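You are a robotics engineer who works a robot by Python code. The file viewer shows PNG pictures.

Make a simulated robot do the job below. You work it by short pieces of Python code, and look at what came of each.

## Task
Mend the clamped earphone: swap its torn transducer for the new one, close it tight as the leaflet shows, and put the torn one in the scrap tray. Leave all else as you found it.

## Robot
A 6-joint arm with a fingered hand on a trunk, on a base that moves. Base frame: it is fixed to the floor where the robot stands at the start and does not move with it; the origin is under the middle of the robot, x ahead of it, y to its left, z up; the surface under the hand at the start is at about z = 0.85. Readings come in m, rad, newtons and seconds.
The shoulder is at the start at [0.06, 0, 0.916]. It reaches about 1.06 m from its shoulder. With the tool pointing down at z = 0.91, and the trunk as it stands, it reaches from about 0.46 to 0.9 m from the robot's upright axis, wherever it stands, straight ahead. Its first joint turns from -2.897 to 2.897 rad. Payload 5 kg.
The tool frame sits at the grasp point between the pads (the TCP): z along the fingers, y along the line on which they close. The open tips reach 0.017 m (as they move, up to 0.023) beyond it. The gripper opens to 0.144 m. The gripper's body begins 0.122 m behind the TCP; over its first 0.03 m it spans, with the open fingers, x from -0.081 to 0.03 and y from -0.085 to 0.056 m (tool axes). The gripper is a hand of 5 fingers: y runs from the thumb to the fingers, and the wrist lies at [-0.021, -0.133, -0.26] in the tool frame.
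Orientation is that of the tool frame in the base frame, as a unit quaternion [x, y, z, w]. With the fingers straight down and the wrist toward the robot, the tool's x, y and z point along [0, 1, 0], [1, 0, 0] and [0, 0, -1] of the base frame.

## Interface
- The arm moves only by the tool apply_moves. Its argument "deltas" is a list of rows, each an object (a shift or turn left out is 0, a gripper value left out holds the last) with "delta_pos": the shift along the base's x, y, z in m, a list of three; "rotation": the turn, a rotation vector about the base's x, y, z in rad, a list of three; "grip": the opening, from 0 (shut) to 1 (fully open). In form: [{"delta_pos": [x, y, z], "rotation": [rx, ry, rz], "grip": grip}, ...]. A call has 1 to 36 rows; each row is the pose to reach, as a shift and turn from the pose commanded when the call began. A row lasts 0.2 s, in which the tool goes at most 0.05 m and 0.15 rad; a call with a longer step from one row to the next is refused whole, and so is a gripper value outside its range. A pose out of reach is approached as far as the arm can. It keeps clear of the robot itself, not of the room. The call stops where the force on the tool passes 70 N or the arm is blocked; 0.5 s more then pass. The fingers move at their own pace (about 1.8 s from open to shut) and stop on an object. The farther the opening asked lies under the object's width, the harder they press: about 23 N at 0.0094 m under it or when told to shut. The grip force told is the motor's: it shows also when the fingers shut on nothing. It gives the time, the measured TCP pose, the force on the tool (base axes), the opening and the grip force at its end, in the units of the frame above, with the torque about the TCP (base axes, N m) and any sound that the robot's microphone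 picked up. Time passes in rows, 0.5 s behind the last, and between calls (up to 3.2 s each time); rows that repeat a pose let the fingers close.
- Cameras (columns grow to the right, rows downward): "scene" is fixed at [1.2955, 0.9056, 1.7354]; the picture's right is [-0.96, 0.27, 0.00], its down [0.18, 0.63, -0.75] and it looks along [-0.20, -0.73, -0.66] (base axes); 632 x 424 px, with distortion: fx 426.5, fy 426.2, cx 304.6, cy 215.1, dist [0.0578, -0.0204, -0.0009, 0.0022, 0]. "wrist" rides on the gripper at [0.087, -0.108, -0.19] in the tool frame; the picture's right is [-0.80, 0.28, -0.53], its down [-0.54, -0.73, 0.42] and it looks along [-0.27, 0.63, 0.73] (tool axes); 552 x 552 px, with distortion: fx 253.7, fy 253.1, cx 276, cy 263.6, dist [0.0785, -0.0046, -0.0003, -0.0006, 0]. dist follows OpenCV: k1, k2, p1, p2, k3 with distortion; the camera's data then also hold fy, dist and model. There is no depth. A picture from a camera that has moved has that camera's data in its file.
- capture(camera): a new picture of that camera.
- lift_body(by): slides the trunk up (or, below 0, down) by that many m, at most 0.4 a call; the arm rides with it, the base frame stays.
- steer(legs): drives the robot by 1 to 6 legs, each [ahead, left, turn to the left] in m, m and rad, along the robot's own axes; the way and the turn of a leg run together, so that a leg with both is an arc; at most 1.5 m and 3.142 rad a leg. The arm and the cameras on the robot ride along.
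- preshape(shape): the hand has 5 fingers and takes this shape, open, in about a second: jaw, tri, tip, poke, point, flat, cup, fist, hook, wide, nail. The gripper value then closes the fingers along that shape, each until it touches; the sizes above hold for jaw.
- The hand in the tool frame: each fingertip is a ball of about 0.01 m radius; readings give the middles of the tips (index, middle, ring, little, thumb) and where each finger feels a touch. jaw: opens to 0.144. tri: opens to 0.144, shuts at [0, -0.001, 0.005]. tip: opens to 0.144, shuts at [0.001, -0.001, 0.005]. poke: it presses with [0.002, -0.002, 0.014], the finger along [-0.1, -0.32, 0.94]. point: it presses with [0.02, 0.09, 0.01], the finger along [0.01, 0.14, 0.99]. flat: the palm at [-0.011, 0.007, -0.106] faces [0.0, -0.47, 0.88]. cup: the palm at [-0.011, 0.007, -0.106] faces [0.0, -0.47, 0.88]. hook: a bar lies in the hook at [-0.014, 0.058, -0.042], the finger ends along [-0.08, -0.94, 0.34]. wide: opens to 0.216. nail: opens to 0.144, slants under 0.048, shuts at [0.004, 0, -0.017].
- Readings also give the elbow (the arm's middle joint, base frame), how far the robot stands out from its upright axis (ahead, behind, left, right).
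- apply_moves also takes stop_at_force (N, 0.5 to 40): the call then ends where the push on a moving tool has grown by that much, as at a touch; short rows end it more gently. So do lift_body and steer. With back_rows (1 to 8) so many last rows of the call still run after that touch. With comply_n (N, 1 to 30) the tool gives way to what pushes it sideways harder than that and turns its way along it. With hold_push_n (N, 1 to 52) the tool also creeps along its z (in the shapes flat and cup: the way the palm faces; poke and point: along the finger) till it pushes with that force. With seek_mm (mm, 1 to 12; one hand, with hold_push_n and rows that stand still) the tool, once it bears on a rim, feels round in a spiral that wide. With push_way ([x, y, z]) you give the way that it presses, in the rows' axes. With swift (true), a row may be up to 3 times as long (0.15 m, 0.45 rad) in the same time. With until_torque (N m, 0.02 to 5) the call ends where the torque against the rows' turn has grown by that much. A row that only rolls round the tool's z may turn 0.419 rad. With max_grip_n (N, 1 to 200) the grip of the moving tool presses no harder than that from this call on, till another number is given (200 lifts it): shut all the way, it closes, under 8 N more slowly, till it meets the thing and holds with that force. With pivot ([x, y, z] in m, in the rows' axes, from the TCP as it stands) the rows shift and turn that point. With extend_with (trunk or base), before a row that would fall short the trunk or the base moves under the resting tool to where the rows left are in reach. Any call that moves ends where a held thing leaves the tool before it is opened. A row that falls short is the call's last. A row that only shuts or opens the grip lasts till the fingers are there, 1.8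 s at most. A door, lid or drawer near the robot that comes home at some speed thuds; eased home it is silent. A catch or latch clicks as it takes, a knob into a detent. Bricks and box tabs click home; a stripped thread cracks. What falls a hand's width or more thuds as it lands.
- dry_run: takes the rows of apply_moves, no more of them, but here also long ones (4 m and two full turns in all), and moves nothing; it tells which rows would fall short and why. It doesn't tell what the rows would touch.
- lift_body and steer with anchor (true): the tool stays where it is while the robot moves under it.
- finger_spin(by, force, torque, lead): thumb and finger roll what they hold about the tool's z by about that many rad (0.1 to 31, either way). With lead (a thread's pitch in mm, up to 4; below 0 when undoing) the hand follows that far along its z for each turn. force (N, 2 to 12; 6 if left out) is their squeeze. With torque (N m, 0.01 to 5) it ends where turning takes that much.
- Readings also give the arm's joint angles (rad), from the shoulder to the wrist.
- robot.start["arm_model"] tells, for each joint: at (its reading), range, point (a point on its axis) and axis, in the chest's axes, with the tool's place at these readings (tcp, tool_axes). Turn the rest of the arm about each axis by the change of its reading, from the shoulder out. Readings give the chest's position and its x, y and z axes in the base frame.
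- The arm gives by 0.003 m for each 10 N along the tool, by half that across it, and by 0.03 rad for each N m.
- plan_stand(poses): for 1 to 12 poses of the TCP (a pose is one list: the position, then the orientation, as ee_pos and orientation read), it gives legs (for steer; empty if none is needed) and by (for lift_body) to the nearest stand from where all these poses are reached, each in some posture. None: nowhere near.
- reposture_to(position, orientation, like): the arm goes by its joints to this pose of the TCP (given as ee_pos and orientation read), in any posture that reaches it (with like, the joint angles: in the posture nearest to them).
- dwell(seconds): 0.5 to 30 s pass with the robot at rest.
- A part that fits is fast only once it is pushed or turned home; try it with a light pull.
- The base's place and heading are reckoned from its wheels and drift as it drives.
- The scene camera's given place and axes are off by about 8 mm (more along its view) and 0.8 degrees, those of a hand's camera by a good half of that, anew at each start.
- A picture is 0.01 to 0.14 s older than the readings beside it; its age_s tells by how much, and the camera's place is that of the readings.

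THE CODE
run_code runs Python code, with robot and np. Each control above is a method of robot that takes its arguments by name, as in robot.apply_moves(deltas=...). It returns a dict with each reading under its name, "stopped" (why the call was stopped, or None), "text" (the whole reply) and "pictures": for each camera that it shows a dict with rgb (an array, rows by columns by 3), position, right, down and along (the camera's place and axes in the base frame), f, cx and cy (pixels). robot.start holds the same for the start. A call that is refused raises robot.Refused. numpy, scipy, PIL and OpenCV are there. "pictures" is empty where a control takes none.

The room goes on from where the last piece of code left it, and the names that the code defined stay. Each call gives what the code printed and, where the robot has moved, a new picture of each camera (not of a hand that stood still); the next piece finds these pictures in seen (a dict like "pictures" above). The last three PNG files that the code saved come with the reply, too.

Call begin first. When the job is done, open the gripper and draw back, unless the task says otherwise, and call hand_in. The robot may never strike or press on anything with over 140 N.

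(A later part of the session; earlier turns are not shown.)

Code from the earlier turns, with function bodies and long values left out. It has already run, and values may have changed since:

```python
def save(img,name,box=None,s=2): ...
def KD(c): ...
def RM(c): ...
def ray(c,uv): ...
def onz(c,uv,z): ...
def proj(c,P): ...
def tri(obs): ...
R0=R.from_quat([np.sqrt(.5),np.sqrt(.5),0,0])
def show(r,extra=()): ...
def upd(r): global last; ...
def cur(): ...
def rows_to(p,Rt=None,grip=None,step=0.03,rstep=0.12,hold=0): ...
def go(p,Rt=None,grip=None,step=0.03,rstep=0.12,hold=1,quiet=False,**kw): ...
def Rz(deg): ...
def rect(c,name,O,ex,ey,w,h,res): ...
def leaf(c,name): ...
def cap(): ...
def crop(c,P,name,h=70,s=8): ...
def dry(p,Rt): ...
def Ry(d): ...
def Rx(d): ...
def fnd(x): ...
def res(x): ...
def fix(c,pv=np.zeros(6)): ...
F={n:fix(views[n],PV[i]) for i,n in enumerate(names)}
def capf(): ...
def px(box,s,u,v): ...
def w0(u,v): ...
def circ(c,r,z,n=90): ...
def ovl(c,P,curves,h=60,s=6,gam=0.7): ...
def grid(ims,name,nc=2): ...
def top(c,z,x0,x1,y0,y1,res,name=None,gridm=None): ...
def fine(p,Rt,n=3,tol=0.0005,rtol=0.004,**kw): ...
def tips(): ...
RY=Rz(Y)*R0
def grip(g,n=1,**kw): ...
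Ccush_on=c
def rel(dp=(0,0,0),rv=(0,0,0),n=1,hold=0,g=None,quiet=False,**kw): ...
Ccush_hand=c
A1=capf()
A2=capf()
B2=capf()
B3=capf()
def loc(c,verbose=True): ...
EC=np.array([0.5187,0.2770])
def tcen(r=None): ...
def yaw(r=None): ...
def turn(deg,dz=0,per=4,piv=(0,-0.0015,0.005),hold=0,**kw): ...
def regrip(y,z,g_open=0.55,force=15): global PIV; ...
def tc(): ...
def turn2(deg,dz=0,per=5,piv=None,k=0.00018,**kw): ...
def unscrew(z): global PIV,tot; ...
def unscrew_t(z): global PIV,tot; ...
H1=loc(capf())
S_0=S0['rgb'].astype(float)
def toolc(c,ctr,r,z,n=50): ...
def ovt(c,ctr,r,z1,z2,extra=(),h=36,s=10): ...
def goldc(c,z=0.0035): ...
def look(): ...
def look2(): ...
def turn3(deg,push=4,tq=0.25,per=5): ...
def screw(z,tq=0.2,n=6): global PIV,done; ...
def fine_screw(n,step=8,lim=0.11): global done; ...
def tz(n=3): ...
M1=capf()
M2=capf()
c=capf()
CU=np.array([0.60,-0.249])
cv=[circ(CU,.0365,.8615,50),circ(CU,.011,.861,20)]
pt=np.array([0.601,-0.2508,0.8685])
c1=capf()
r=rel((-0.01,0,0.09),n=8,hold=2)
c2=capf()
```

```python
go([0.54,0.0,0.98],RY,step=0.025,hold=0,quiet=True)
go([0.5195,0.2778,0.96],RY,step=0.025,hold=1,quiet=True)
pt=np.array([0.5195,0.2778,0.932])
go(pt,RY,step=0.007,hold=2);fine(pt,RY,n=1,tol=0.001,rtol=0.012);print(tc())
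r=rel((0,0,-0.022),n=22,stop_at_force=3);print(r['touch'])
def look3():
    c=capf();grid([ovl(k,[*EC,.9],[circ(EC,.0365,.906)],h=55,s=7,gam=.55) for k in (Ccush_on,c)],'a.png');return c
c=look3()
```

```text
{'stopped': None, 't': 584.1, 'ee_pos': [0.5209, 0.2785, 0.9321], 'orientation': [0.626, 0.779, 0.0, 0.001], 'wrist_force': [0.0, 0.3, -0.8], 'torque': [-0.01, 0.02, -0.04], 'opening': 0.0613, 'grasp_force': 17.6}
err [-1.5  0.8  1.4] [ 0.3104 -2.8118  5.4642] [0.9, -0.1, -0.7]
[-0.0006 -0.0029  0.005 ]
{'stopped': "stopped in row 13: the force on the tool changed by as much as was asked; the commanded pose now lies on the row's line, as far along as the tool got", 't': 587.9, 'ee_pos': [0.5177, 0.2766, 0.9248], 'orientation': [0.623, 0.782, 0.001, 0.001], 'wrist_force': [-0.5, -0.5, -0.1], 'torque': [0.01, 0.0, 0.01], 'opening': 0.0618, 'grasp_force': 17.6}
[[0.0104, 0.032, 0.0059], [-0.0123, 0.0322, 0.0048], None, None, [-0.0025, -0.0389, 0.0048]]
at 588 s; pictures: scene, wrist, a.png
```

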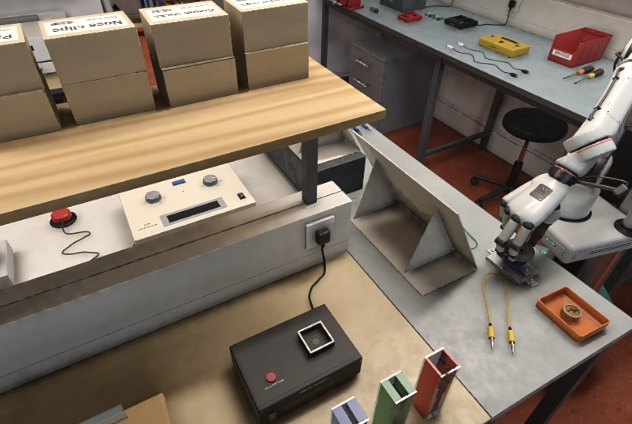

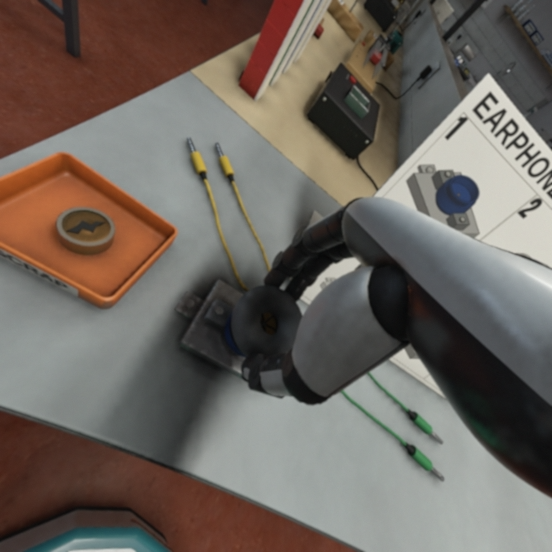

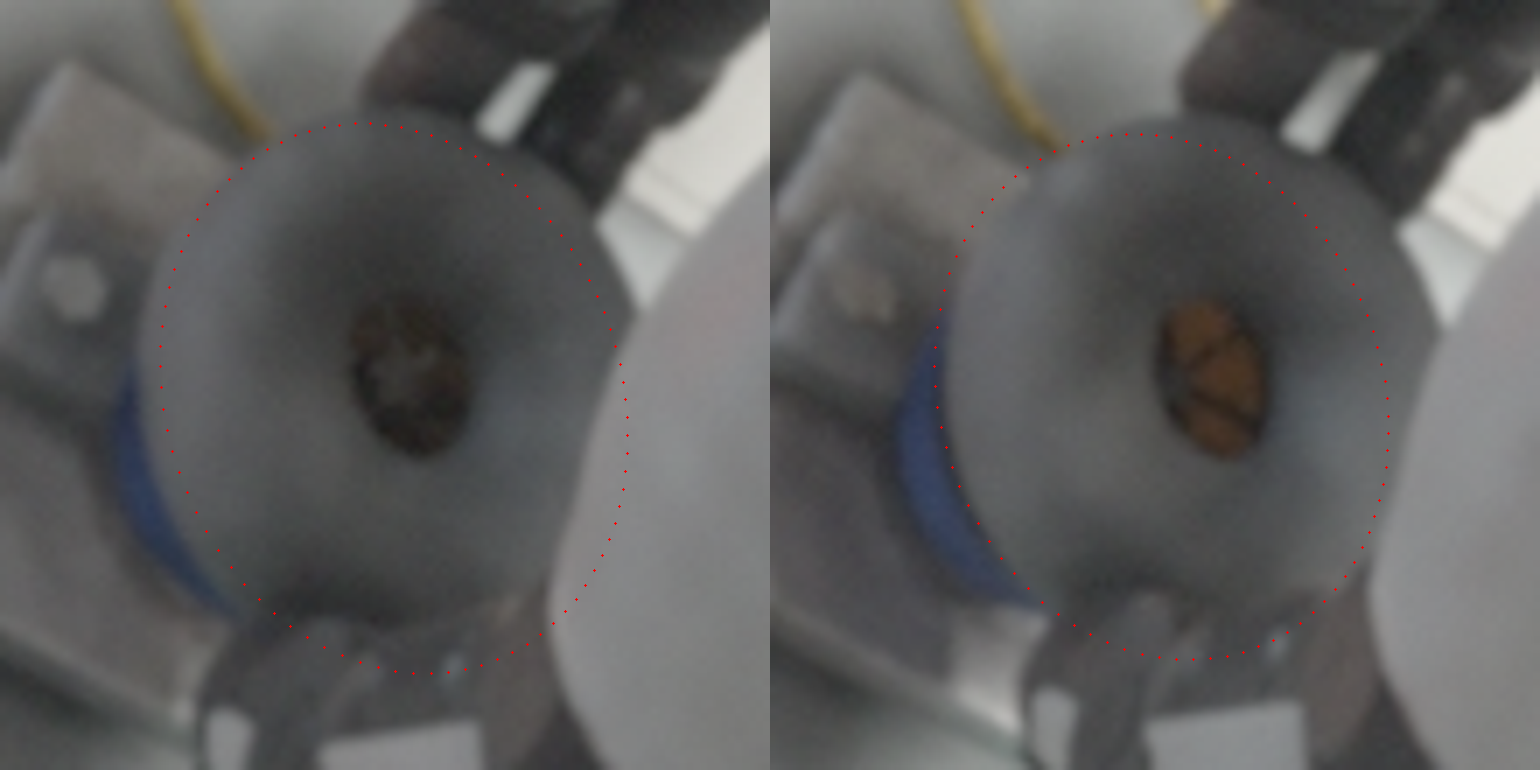

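```python
rel((0.0024,0.0012,0.001),n=2,hold=2)
r=rel((0,0,-0.016),n=16,stop_at_force=3);print(r['touch'])
c=look3()
```

```text
{'stopped': None, 't': 588.8, 'ee_pos': [0.521, 0.2781, 0.9252], 'orientation': [0.623, 0.782, 0.001, 0.0], 'wrist_force': [0.7, -0.1, -0.5], 'torque': [0.0, -0.02, -0.01], 'opening': 0.0618, 'grasp_force': 18.2}
{'stopped': "stopped in row 11: the force on the tool changed by as much as was asked; the commanded pose now lies on the row's line, as far along as the tool got", 't': 591.6, 'ee_pos': [0.5193, 0.2789, 0.9162], 'orientation': [0.622, 0.783, 0.0, 0.0], 'wrist_force': [-2.9, 0.2, 0.7], 'torque': [-0.03, 0.08, 0.01], 'opening': 0.0617, 'grasp_force': 17.9}
   >> heard: snap
[[0.0104, 0.0315, 0.005], [-0.0123, 0.0313, 0.0049], None, None, [-0.0019, -0.039, 0.0042]]
at 592 s; pictures: scene, wrist, a.png
```

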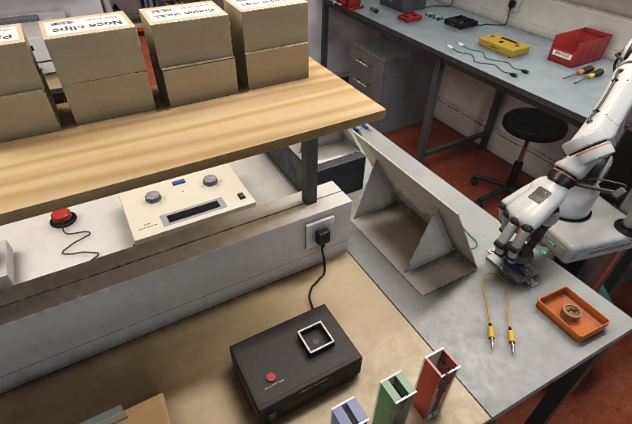

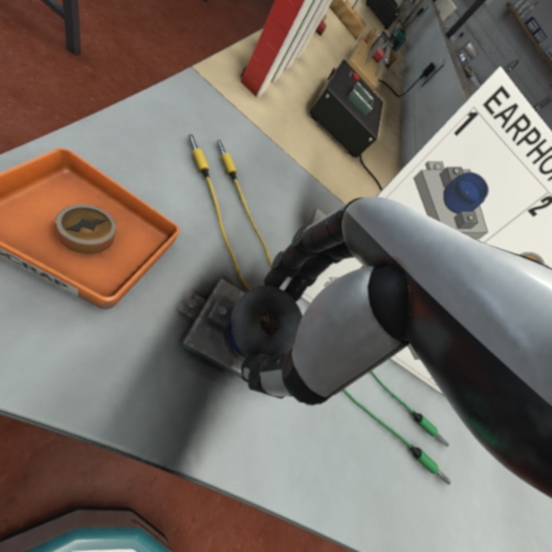

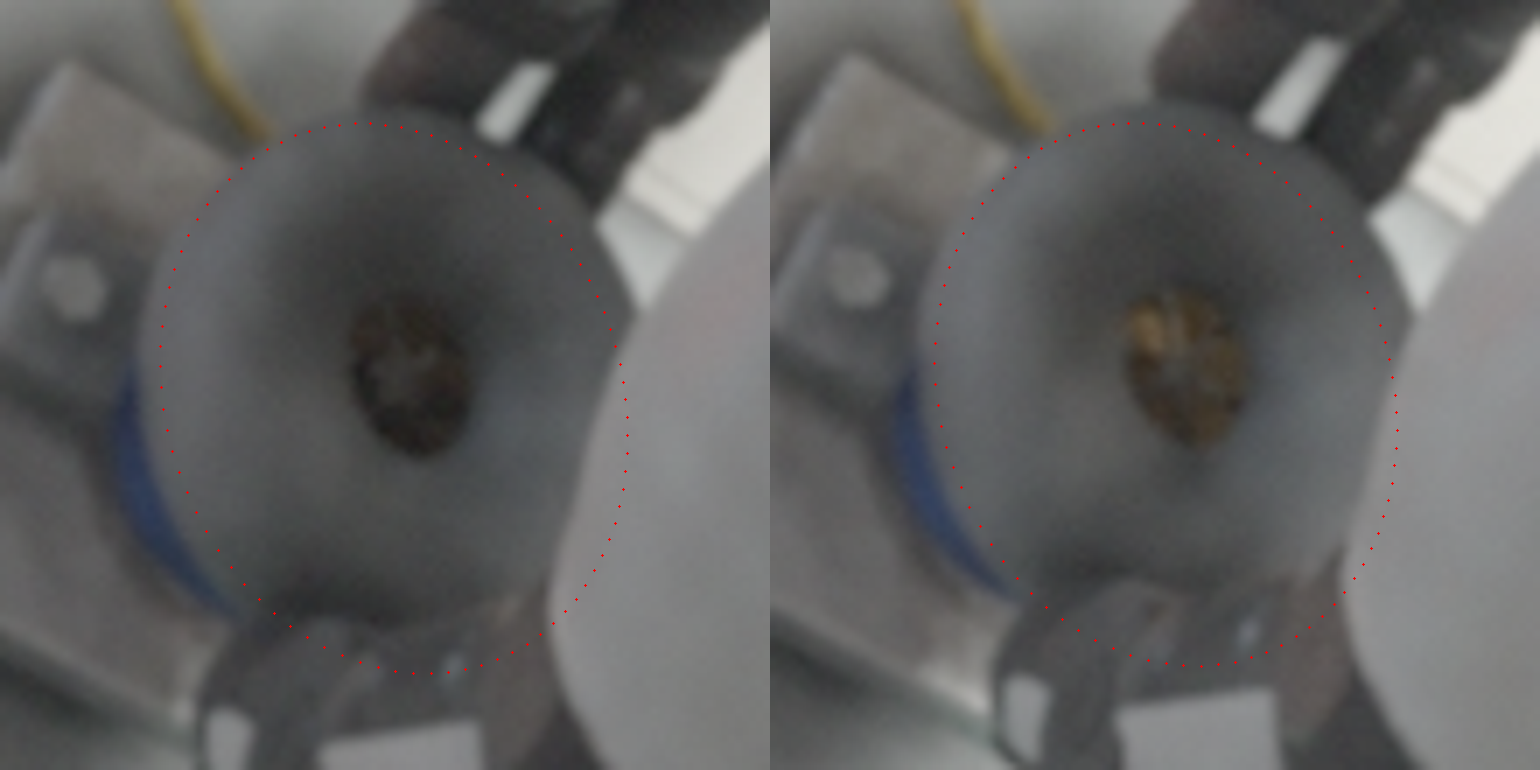

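```python
r=rel((-0.0005,0,-0.008),n=8,stop_at_force=8);print(r['touch'])
r=rel((0,0,0.005),n=10,stop_at_force=2.0);print(r['touch'])
r=upd(robot.dwell(seconds=0.6));print(r['ee_pos'],r['mean force'])
```

```text
{'stopped': "stopped in row 6: the force on the tool changed by as much as was asked; the commanded pose now lies on the row's line, as far along as the tool got", 't': 593.3, 'ee_pos': [0.5193, 0.279, 0.9161], 'orientation': [0.622, 0.783, 0.0, 0.0], 'wrist_force': [-0.8, 0.8, 1.3], 'torque': [-0.05, 0.09, -0.01], 'opening': 0.0626, 'grasp_force': 18.4}
[[0.01, 0.0316, 0.0052], [-0.0123, 0.0312, 0.0051], None, None, [-0.0014, -0.0388, 0.0036]]
{'stopped': "stopped in row 4: the force on the tool changed by as much as was asked; the commanded pose now lies on the row's line, as far along as the tool got", 't': 594.5, 'ee_pos': [0.5193, 0.2789, 0.9162], 'orientation': [0.622, 0.783, 0.0, 0.0], 'wrist_force': [-0.9, 0.7, -1.1], 'torque': [0.0, 0.07, 0.02], 'opening': 0.0622, 'grasp_force': 18.0}
[[0.0096, 0.0313, 0.0053], [-0.0122, 0.0309, 0.005], None, None, [-0.0005, -0.0391, 0.0043]]
[0.5194, 0.2787, 0.9162] [-1.66, 1.87, -0.3]
at 595 s; pictures: scene, wrist
```

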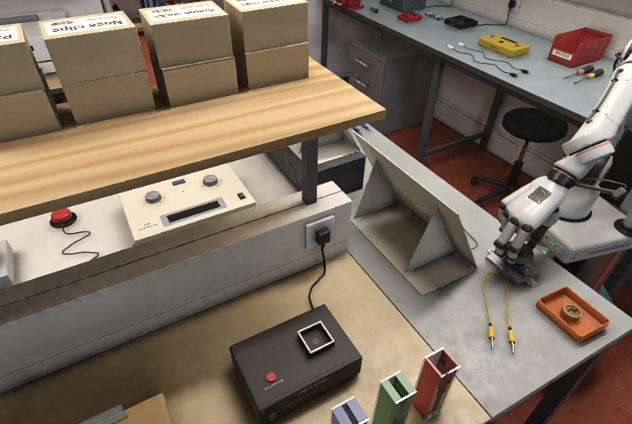

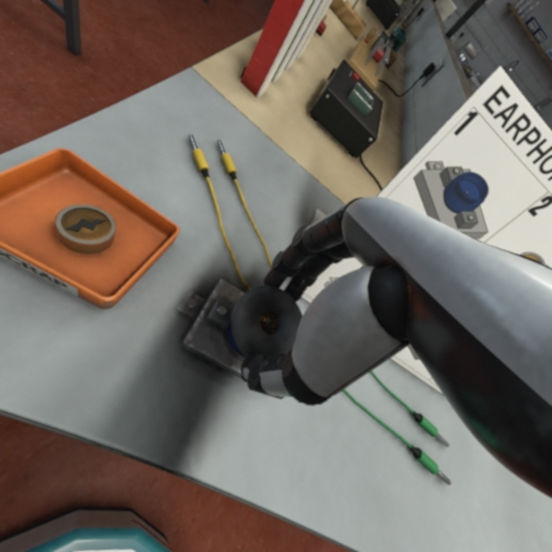

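```python
grip(0.72)
rel((0,0,0.08),n=6,quiet=True)
go([0.52,0.30,1.0],Rz(20)*R0,grip=0.1,hold=6,quiet=True)
go([0.52,0.30,0.99],Rz(30)*Ry(-28)*R0,hold=3);Z1=capf()
go([0.52,0.30,1.0],Rz(15)*R0,hold=1,quiet=True)
go([0.47,0.22,0.97],Rz(10)*R0,hold=3);Z2=capf()
cv=[circ(EC,.036,.902,50),circ(EC,.036,.910,50),circ(EC,.0265,.864,40)]
grid([ovl(k,[*EC,.89],cv,h=55,s=7,gam=.6) for k in (F['W7'],F['V3'],Z1,Z2)],'a.png')
```

```text
{'stopped': None, 't': 596.8, 'ee_pos': [0.5205, 0.279, 0.9173], 'orientation': [0.622, 0.783, 0.001, 0.0], 'wrist_force': [1.0, 0.2, -0.6], 'torque': [0.0, 0.01, -0.02], 'opening': 0.1045, 'grasp_force': 0.1}
{'stopped': None, 't': 602.3, 'ee_pos': [0.5193, 0.3002, 0.9914], 'orientation': [0.483, 0.842, 0.208, 0.121], 'wrist_force': [0.5, 0.1, 0.4], 'torque': [-0.02, -0.01, 0.03], 'opening': 0.0149, 'grasp_force': 0.1}
{'stopped': None, 't': 605.3, 'ee_pos': [0.4718, 0.2188, 0.9683], 'orientation': [0.641, 0.767, 0.002, 0.002], 'wrist_force': [0.7, 0.0, 0.3], 'torque': [-0.01, 0.01, 0.02], 'opening': 0.0149, 'grasp_force': 0.1}
at 605 s; pictures: scene, wrist, a.png
```

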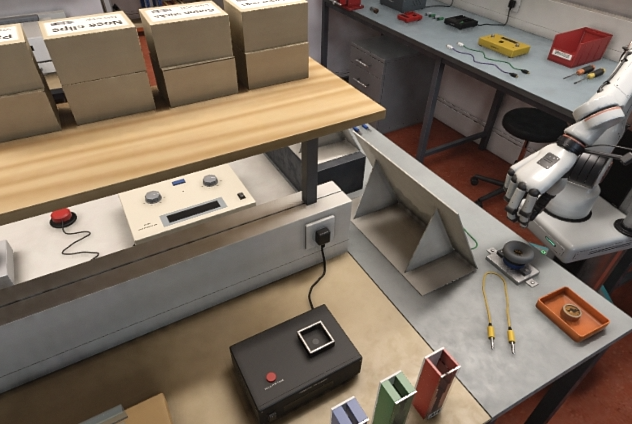

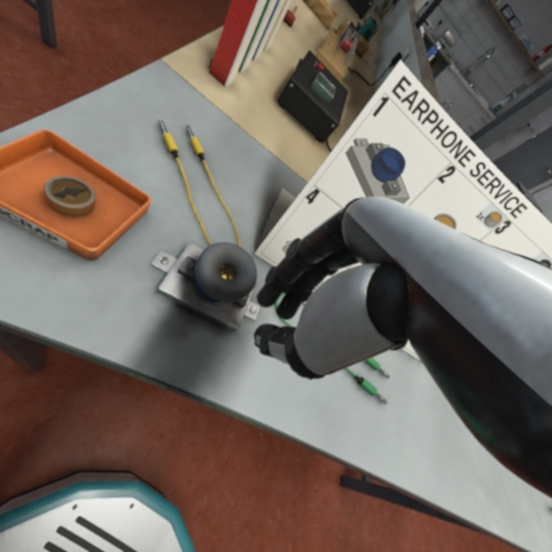

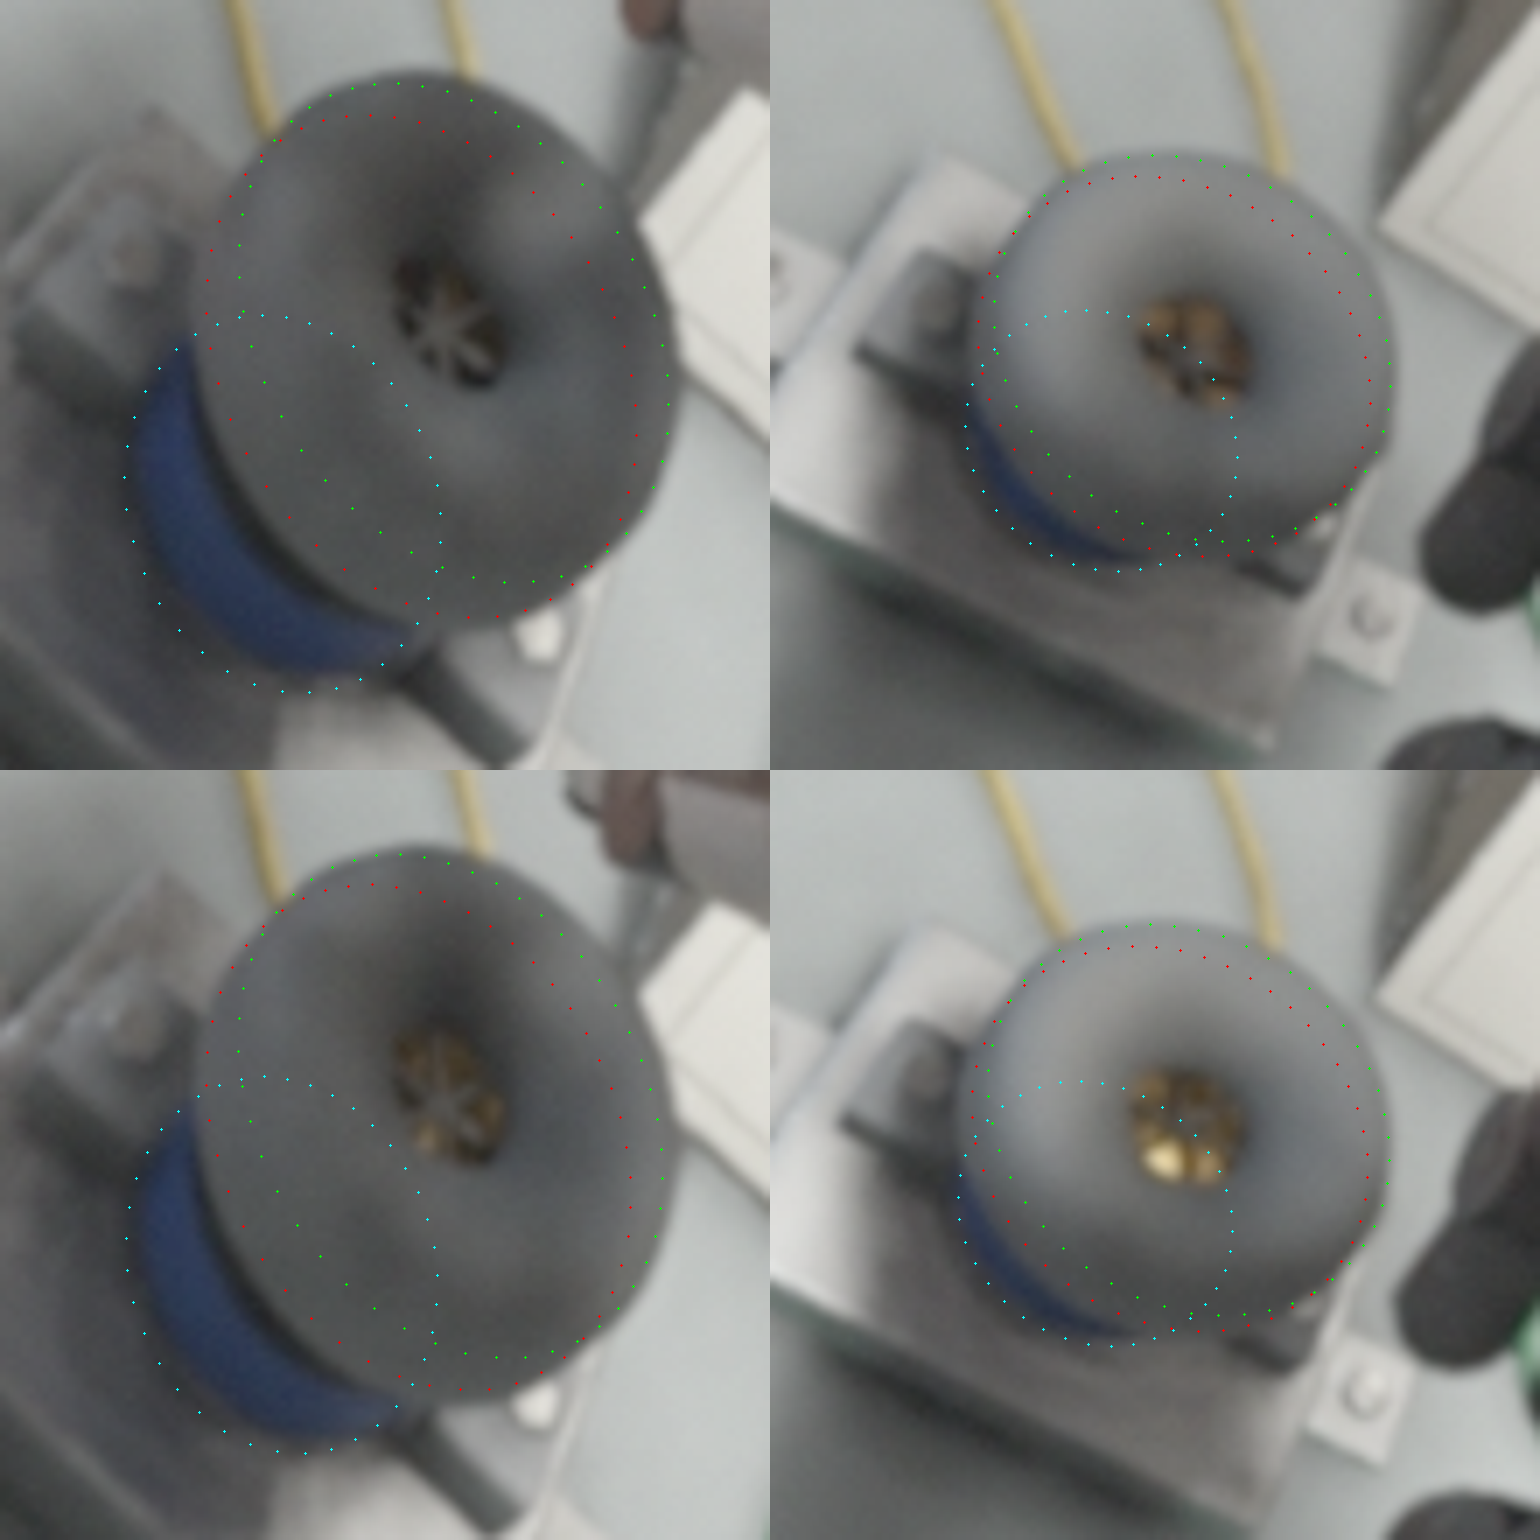

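```python
go([0.48,0.10,1.10],R0,grip=1.0,hold=8)
upd(robot.preshape(shape='jaw'))
Sx=robot.capture(camera='scene')['pictures']['scene']['rgb']
S=Sx.astype(float);S*=S_0.mean()/S.mean()
save(np.clip(128+(S-S_0)*3,0,255).astype(np.uint8),'a.png',None,2.3)
save(Sx,'b.png',(330,100,632,400),4)
```

```text
{'stopped': None, 't': 608.2, 'ee_pos': [0.4792, 0.1003, 1.1022], 'orientation': [0.707, 0.707, -0.001, 0.0], 'wrist_force': [-0.1, 0.7, -0.4], 'torque': [0.02, 0.0, 0.01], 'opening': 0.1362, 'grasp_force': 0.1}
at 610 s; pictures: scene, wrist, a.png, b.png
```

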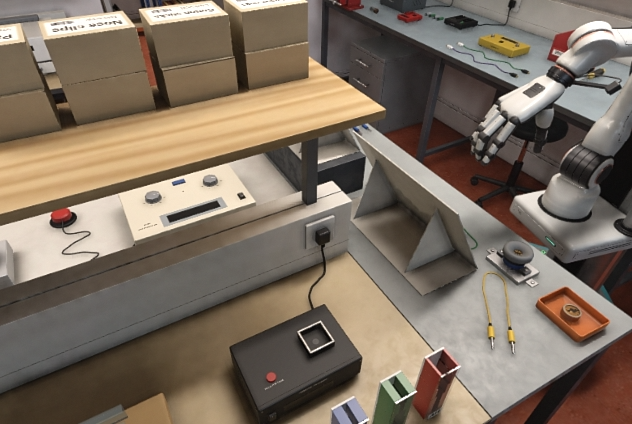

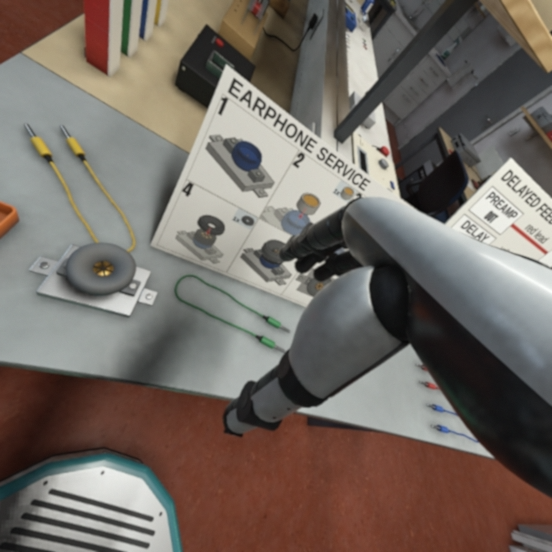

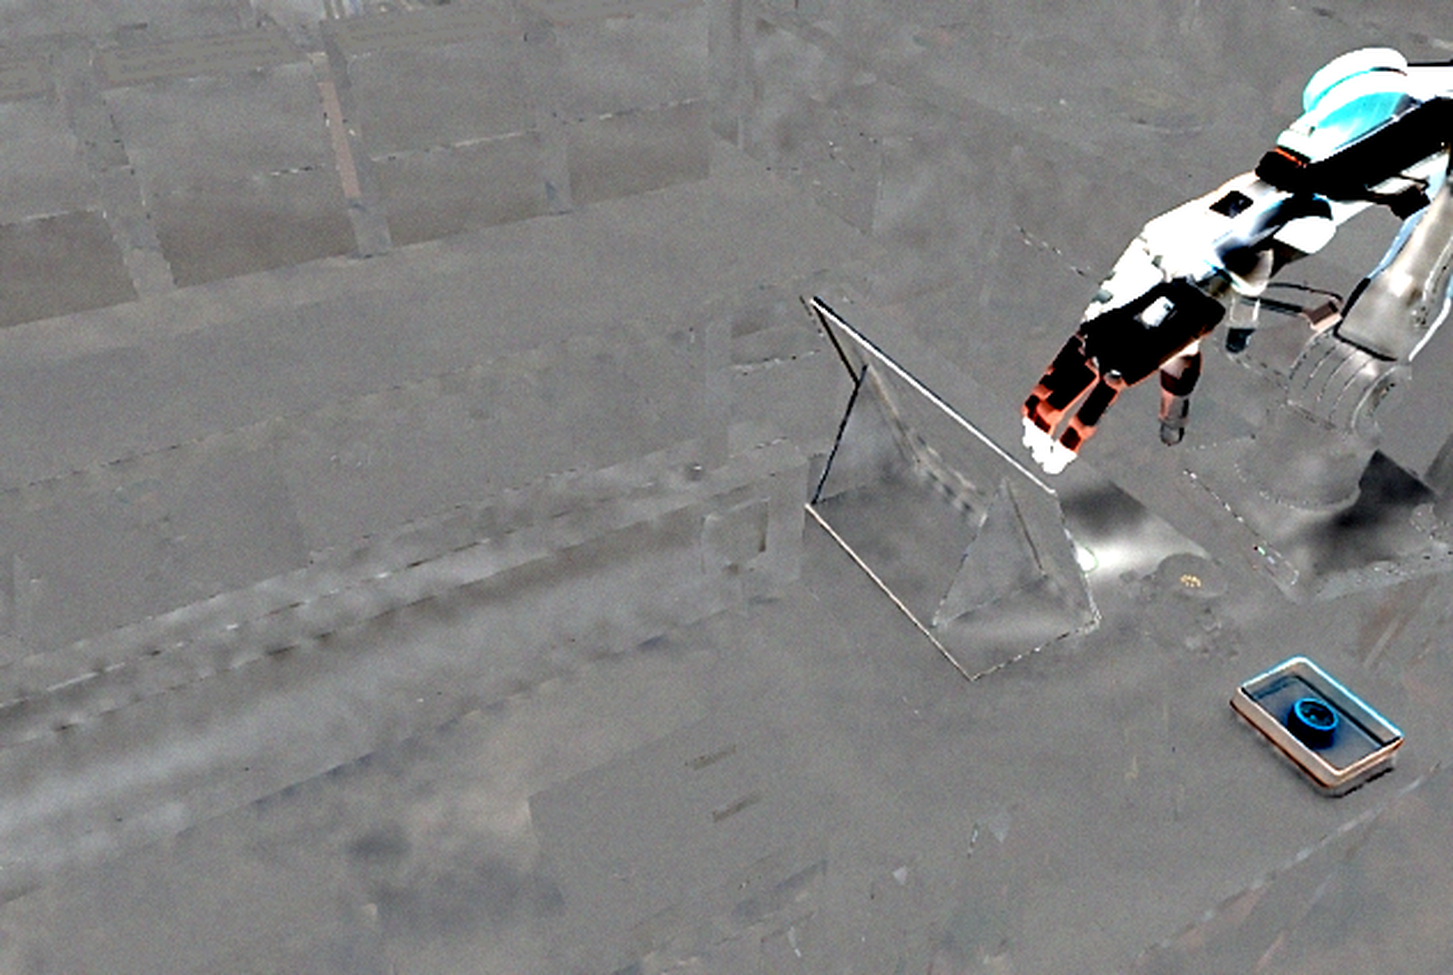

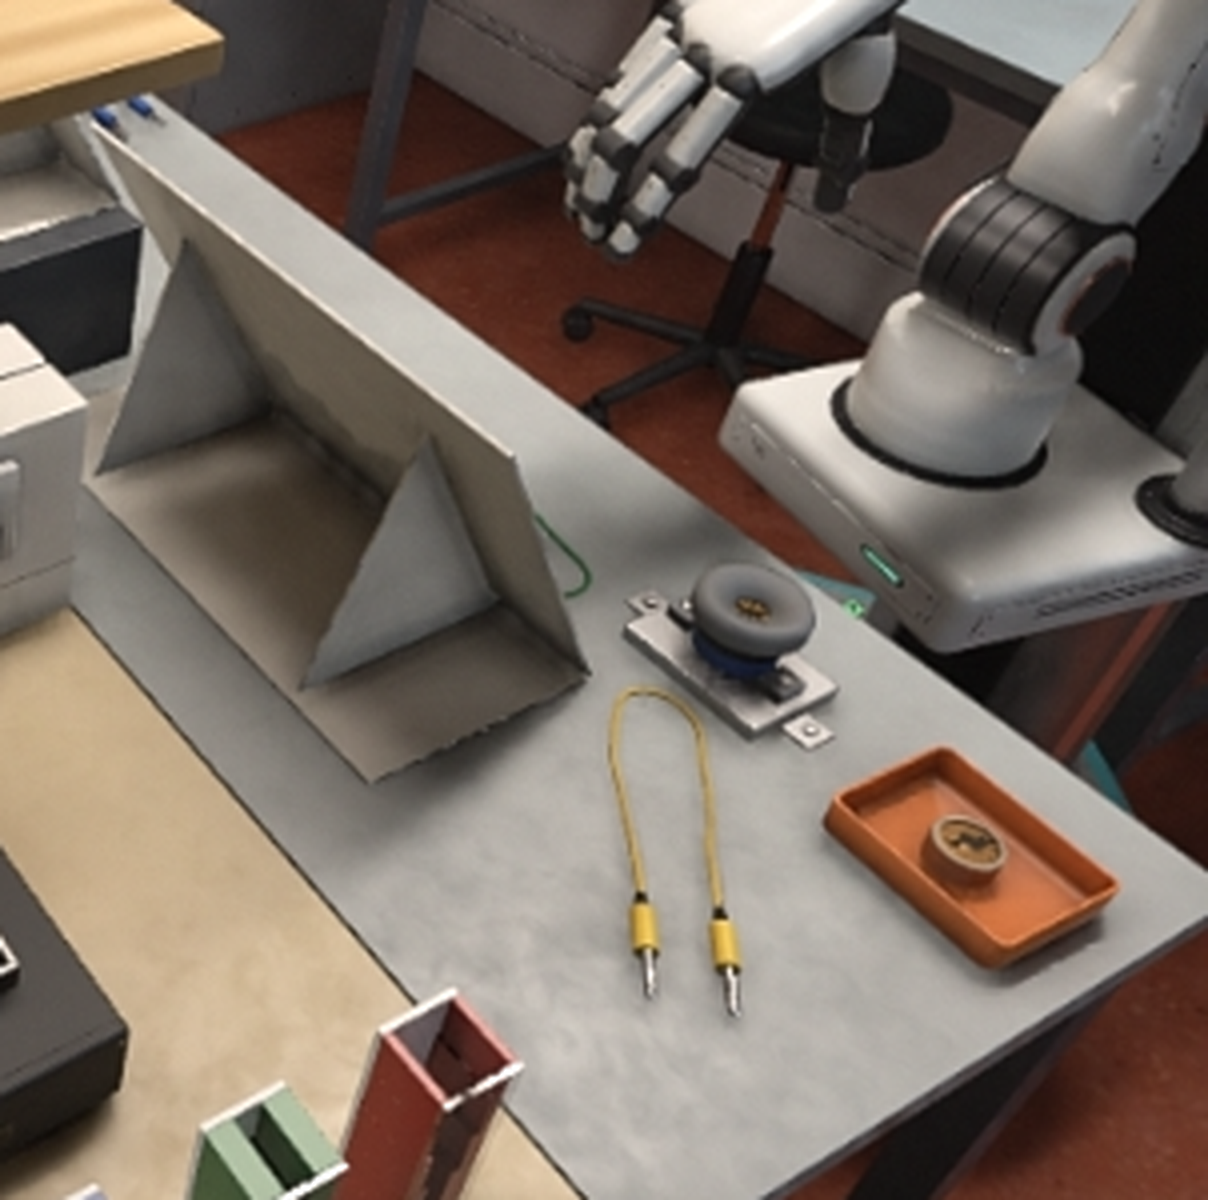

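Request:
hand_in()

```text
Handed in.
```

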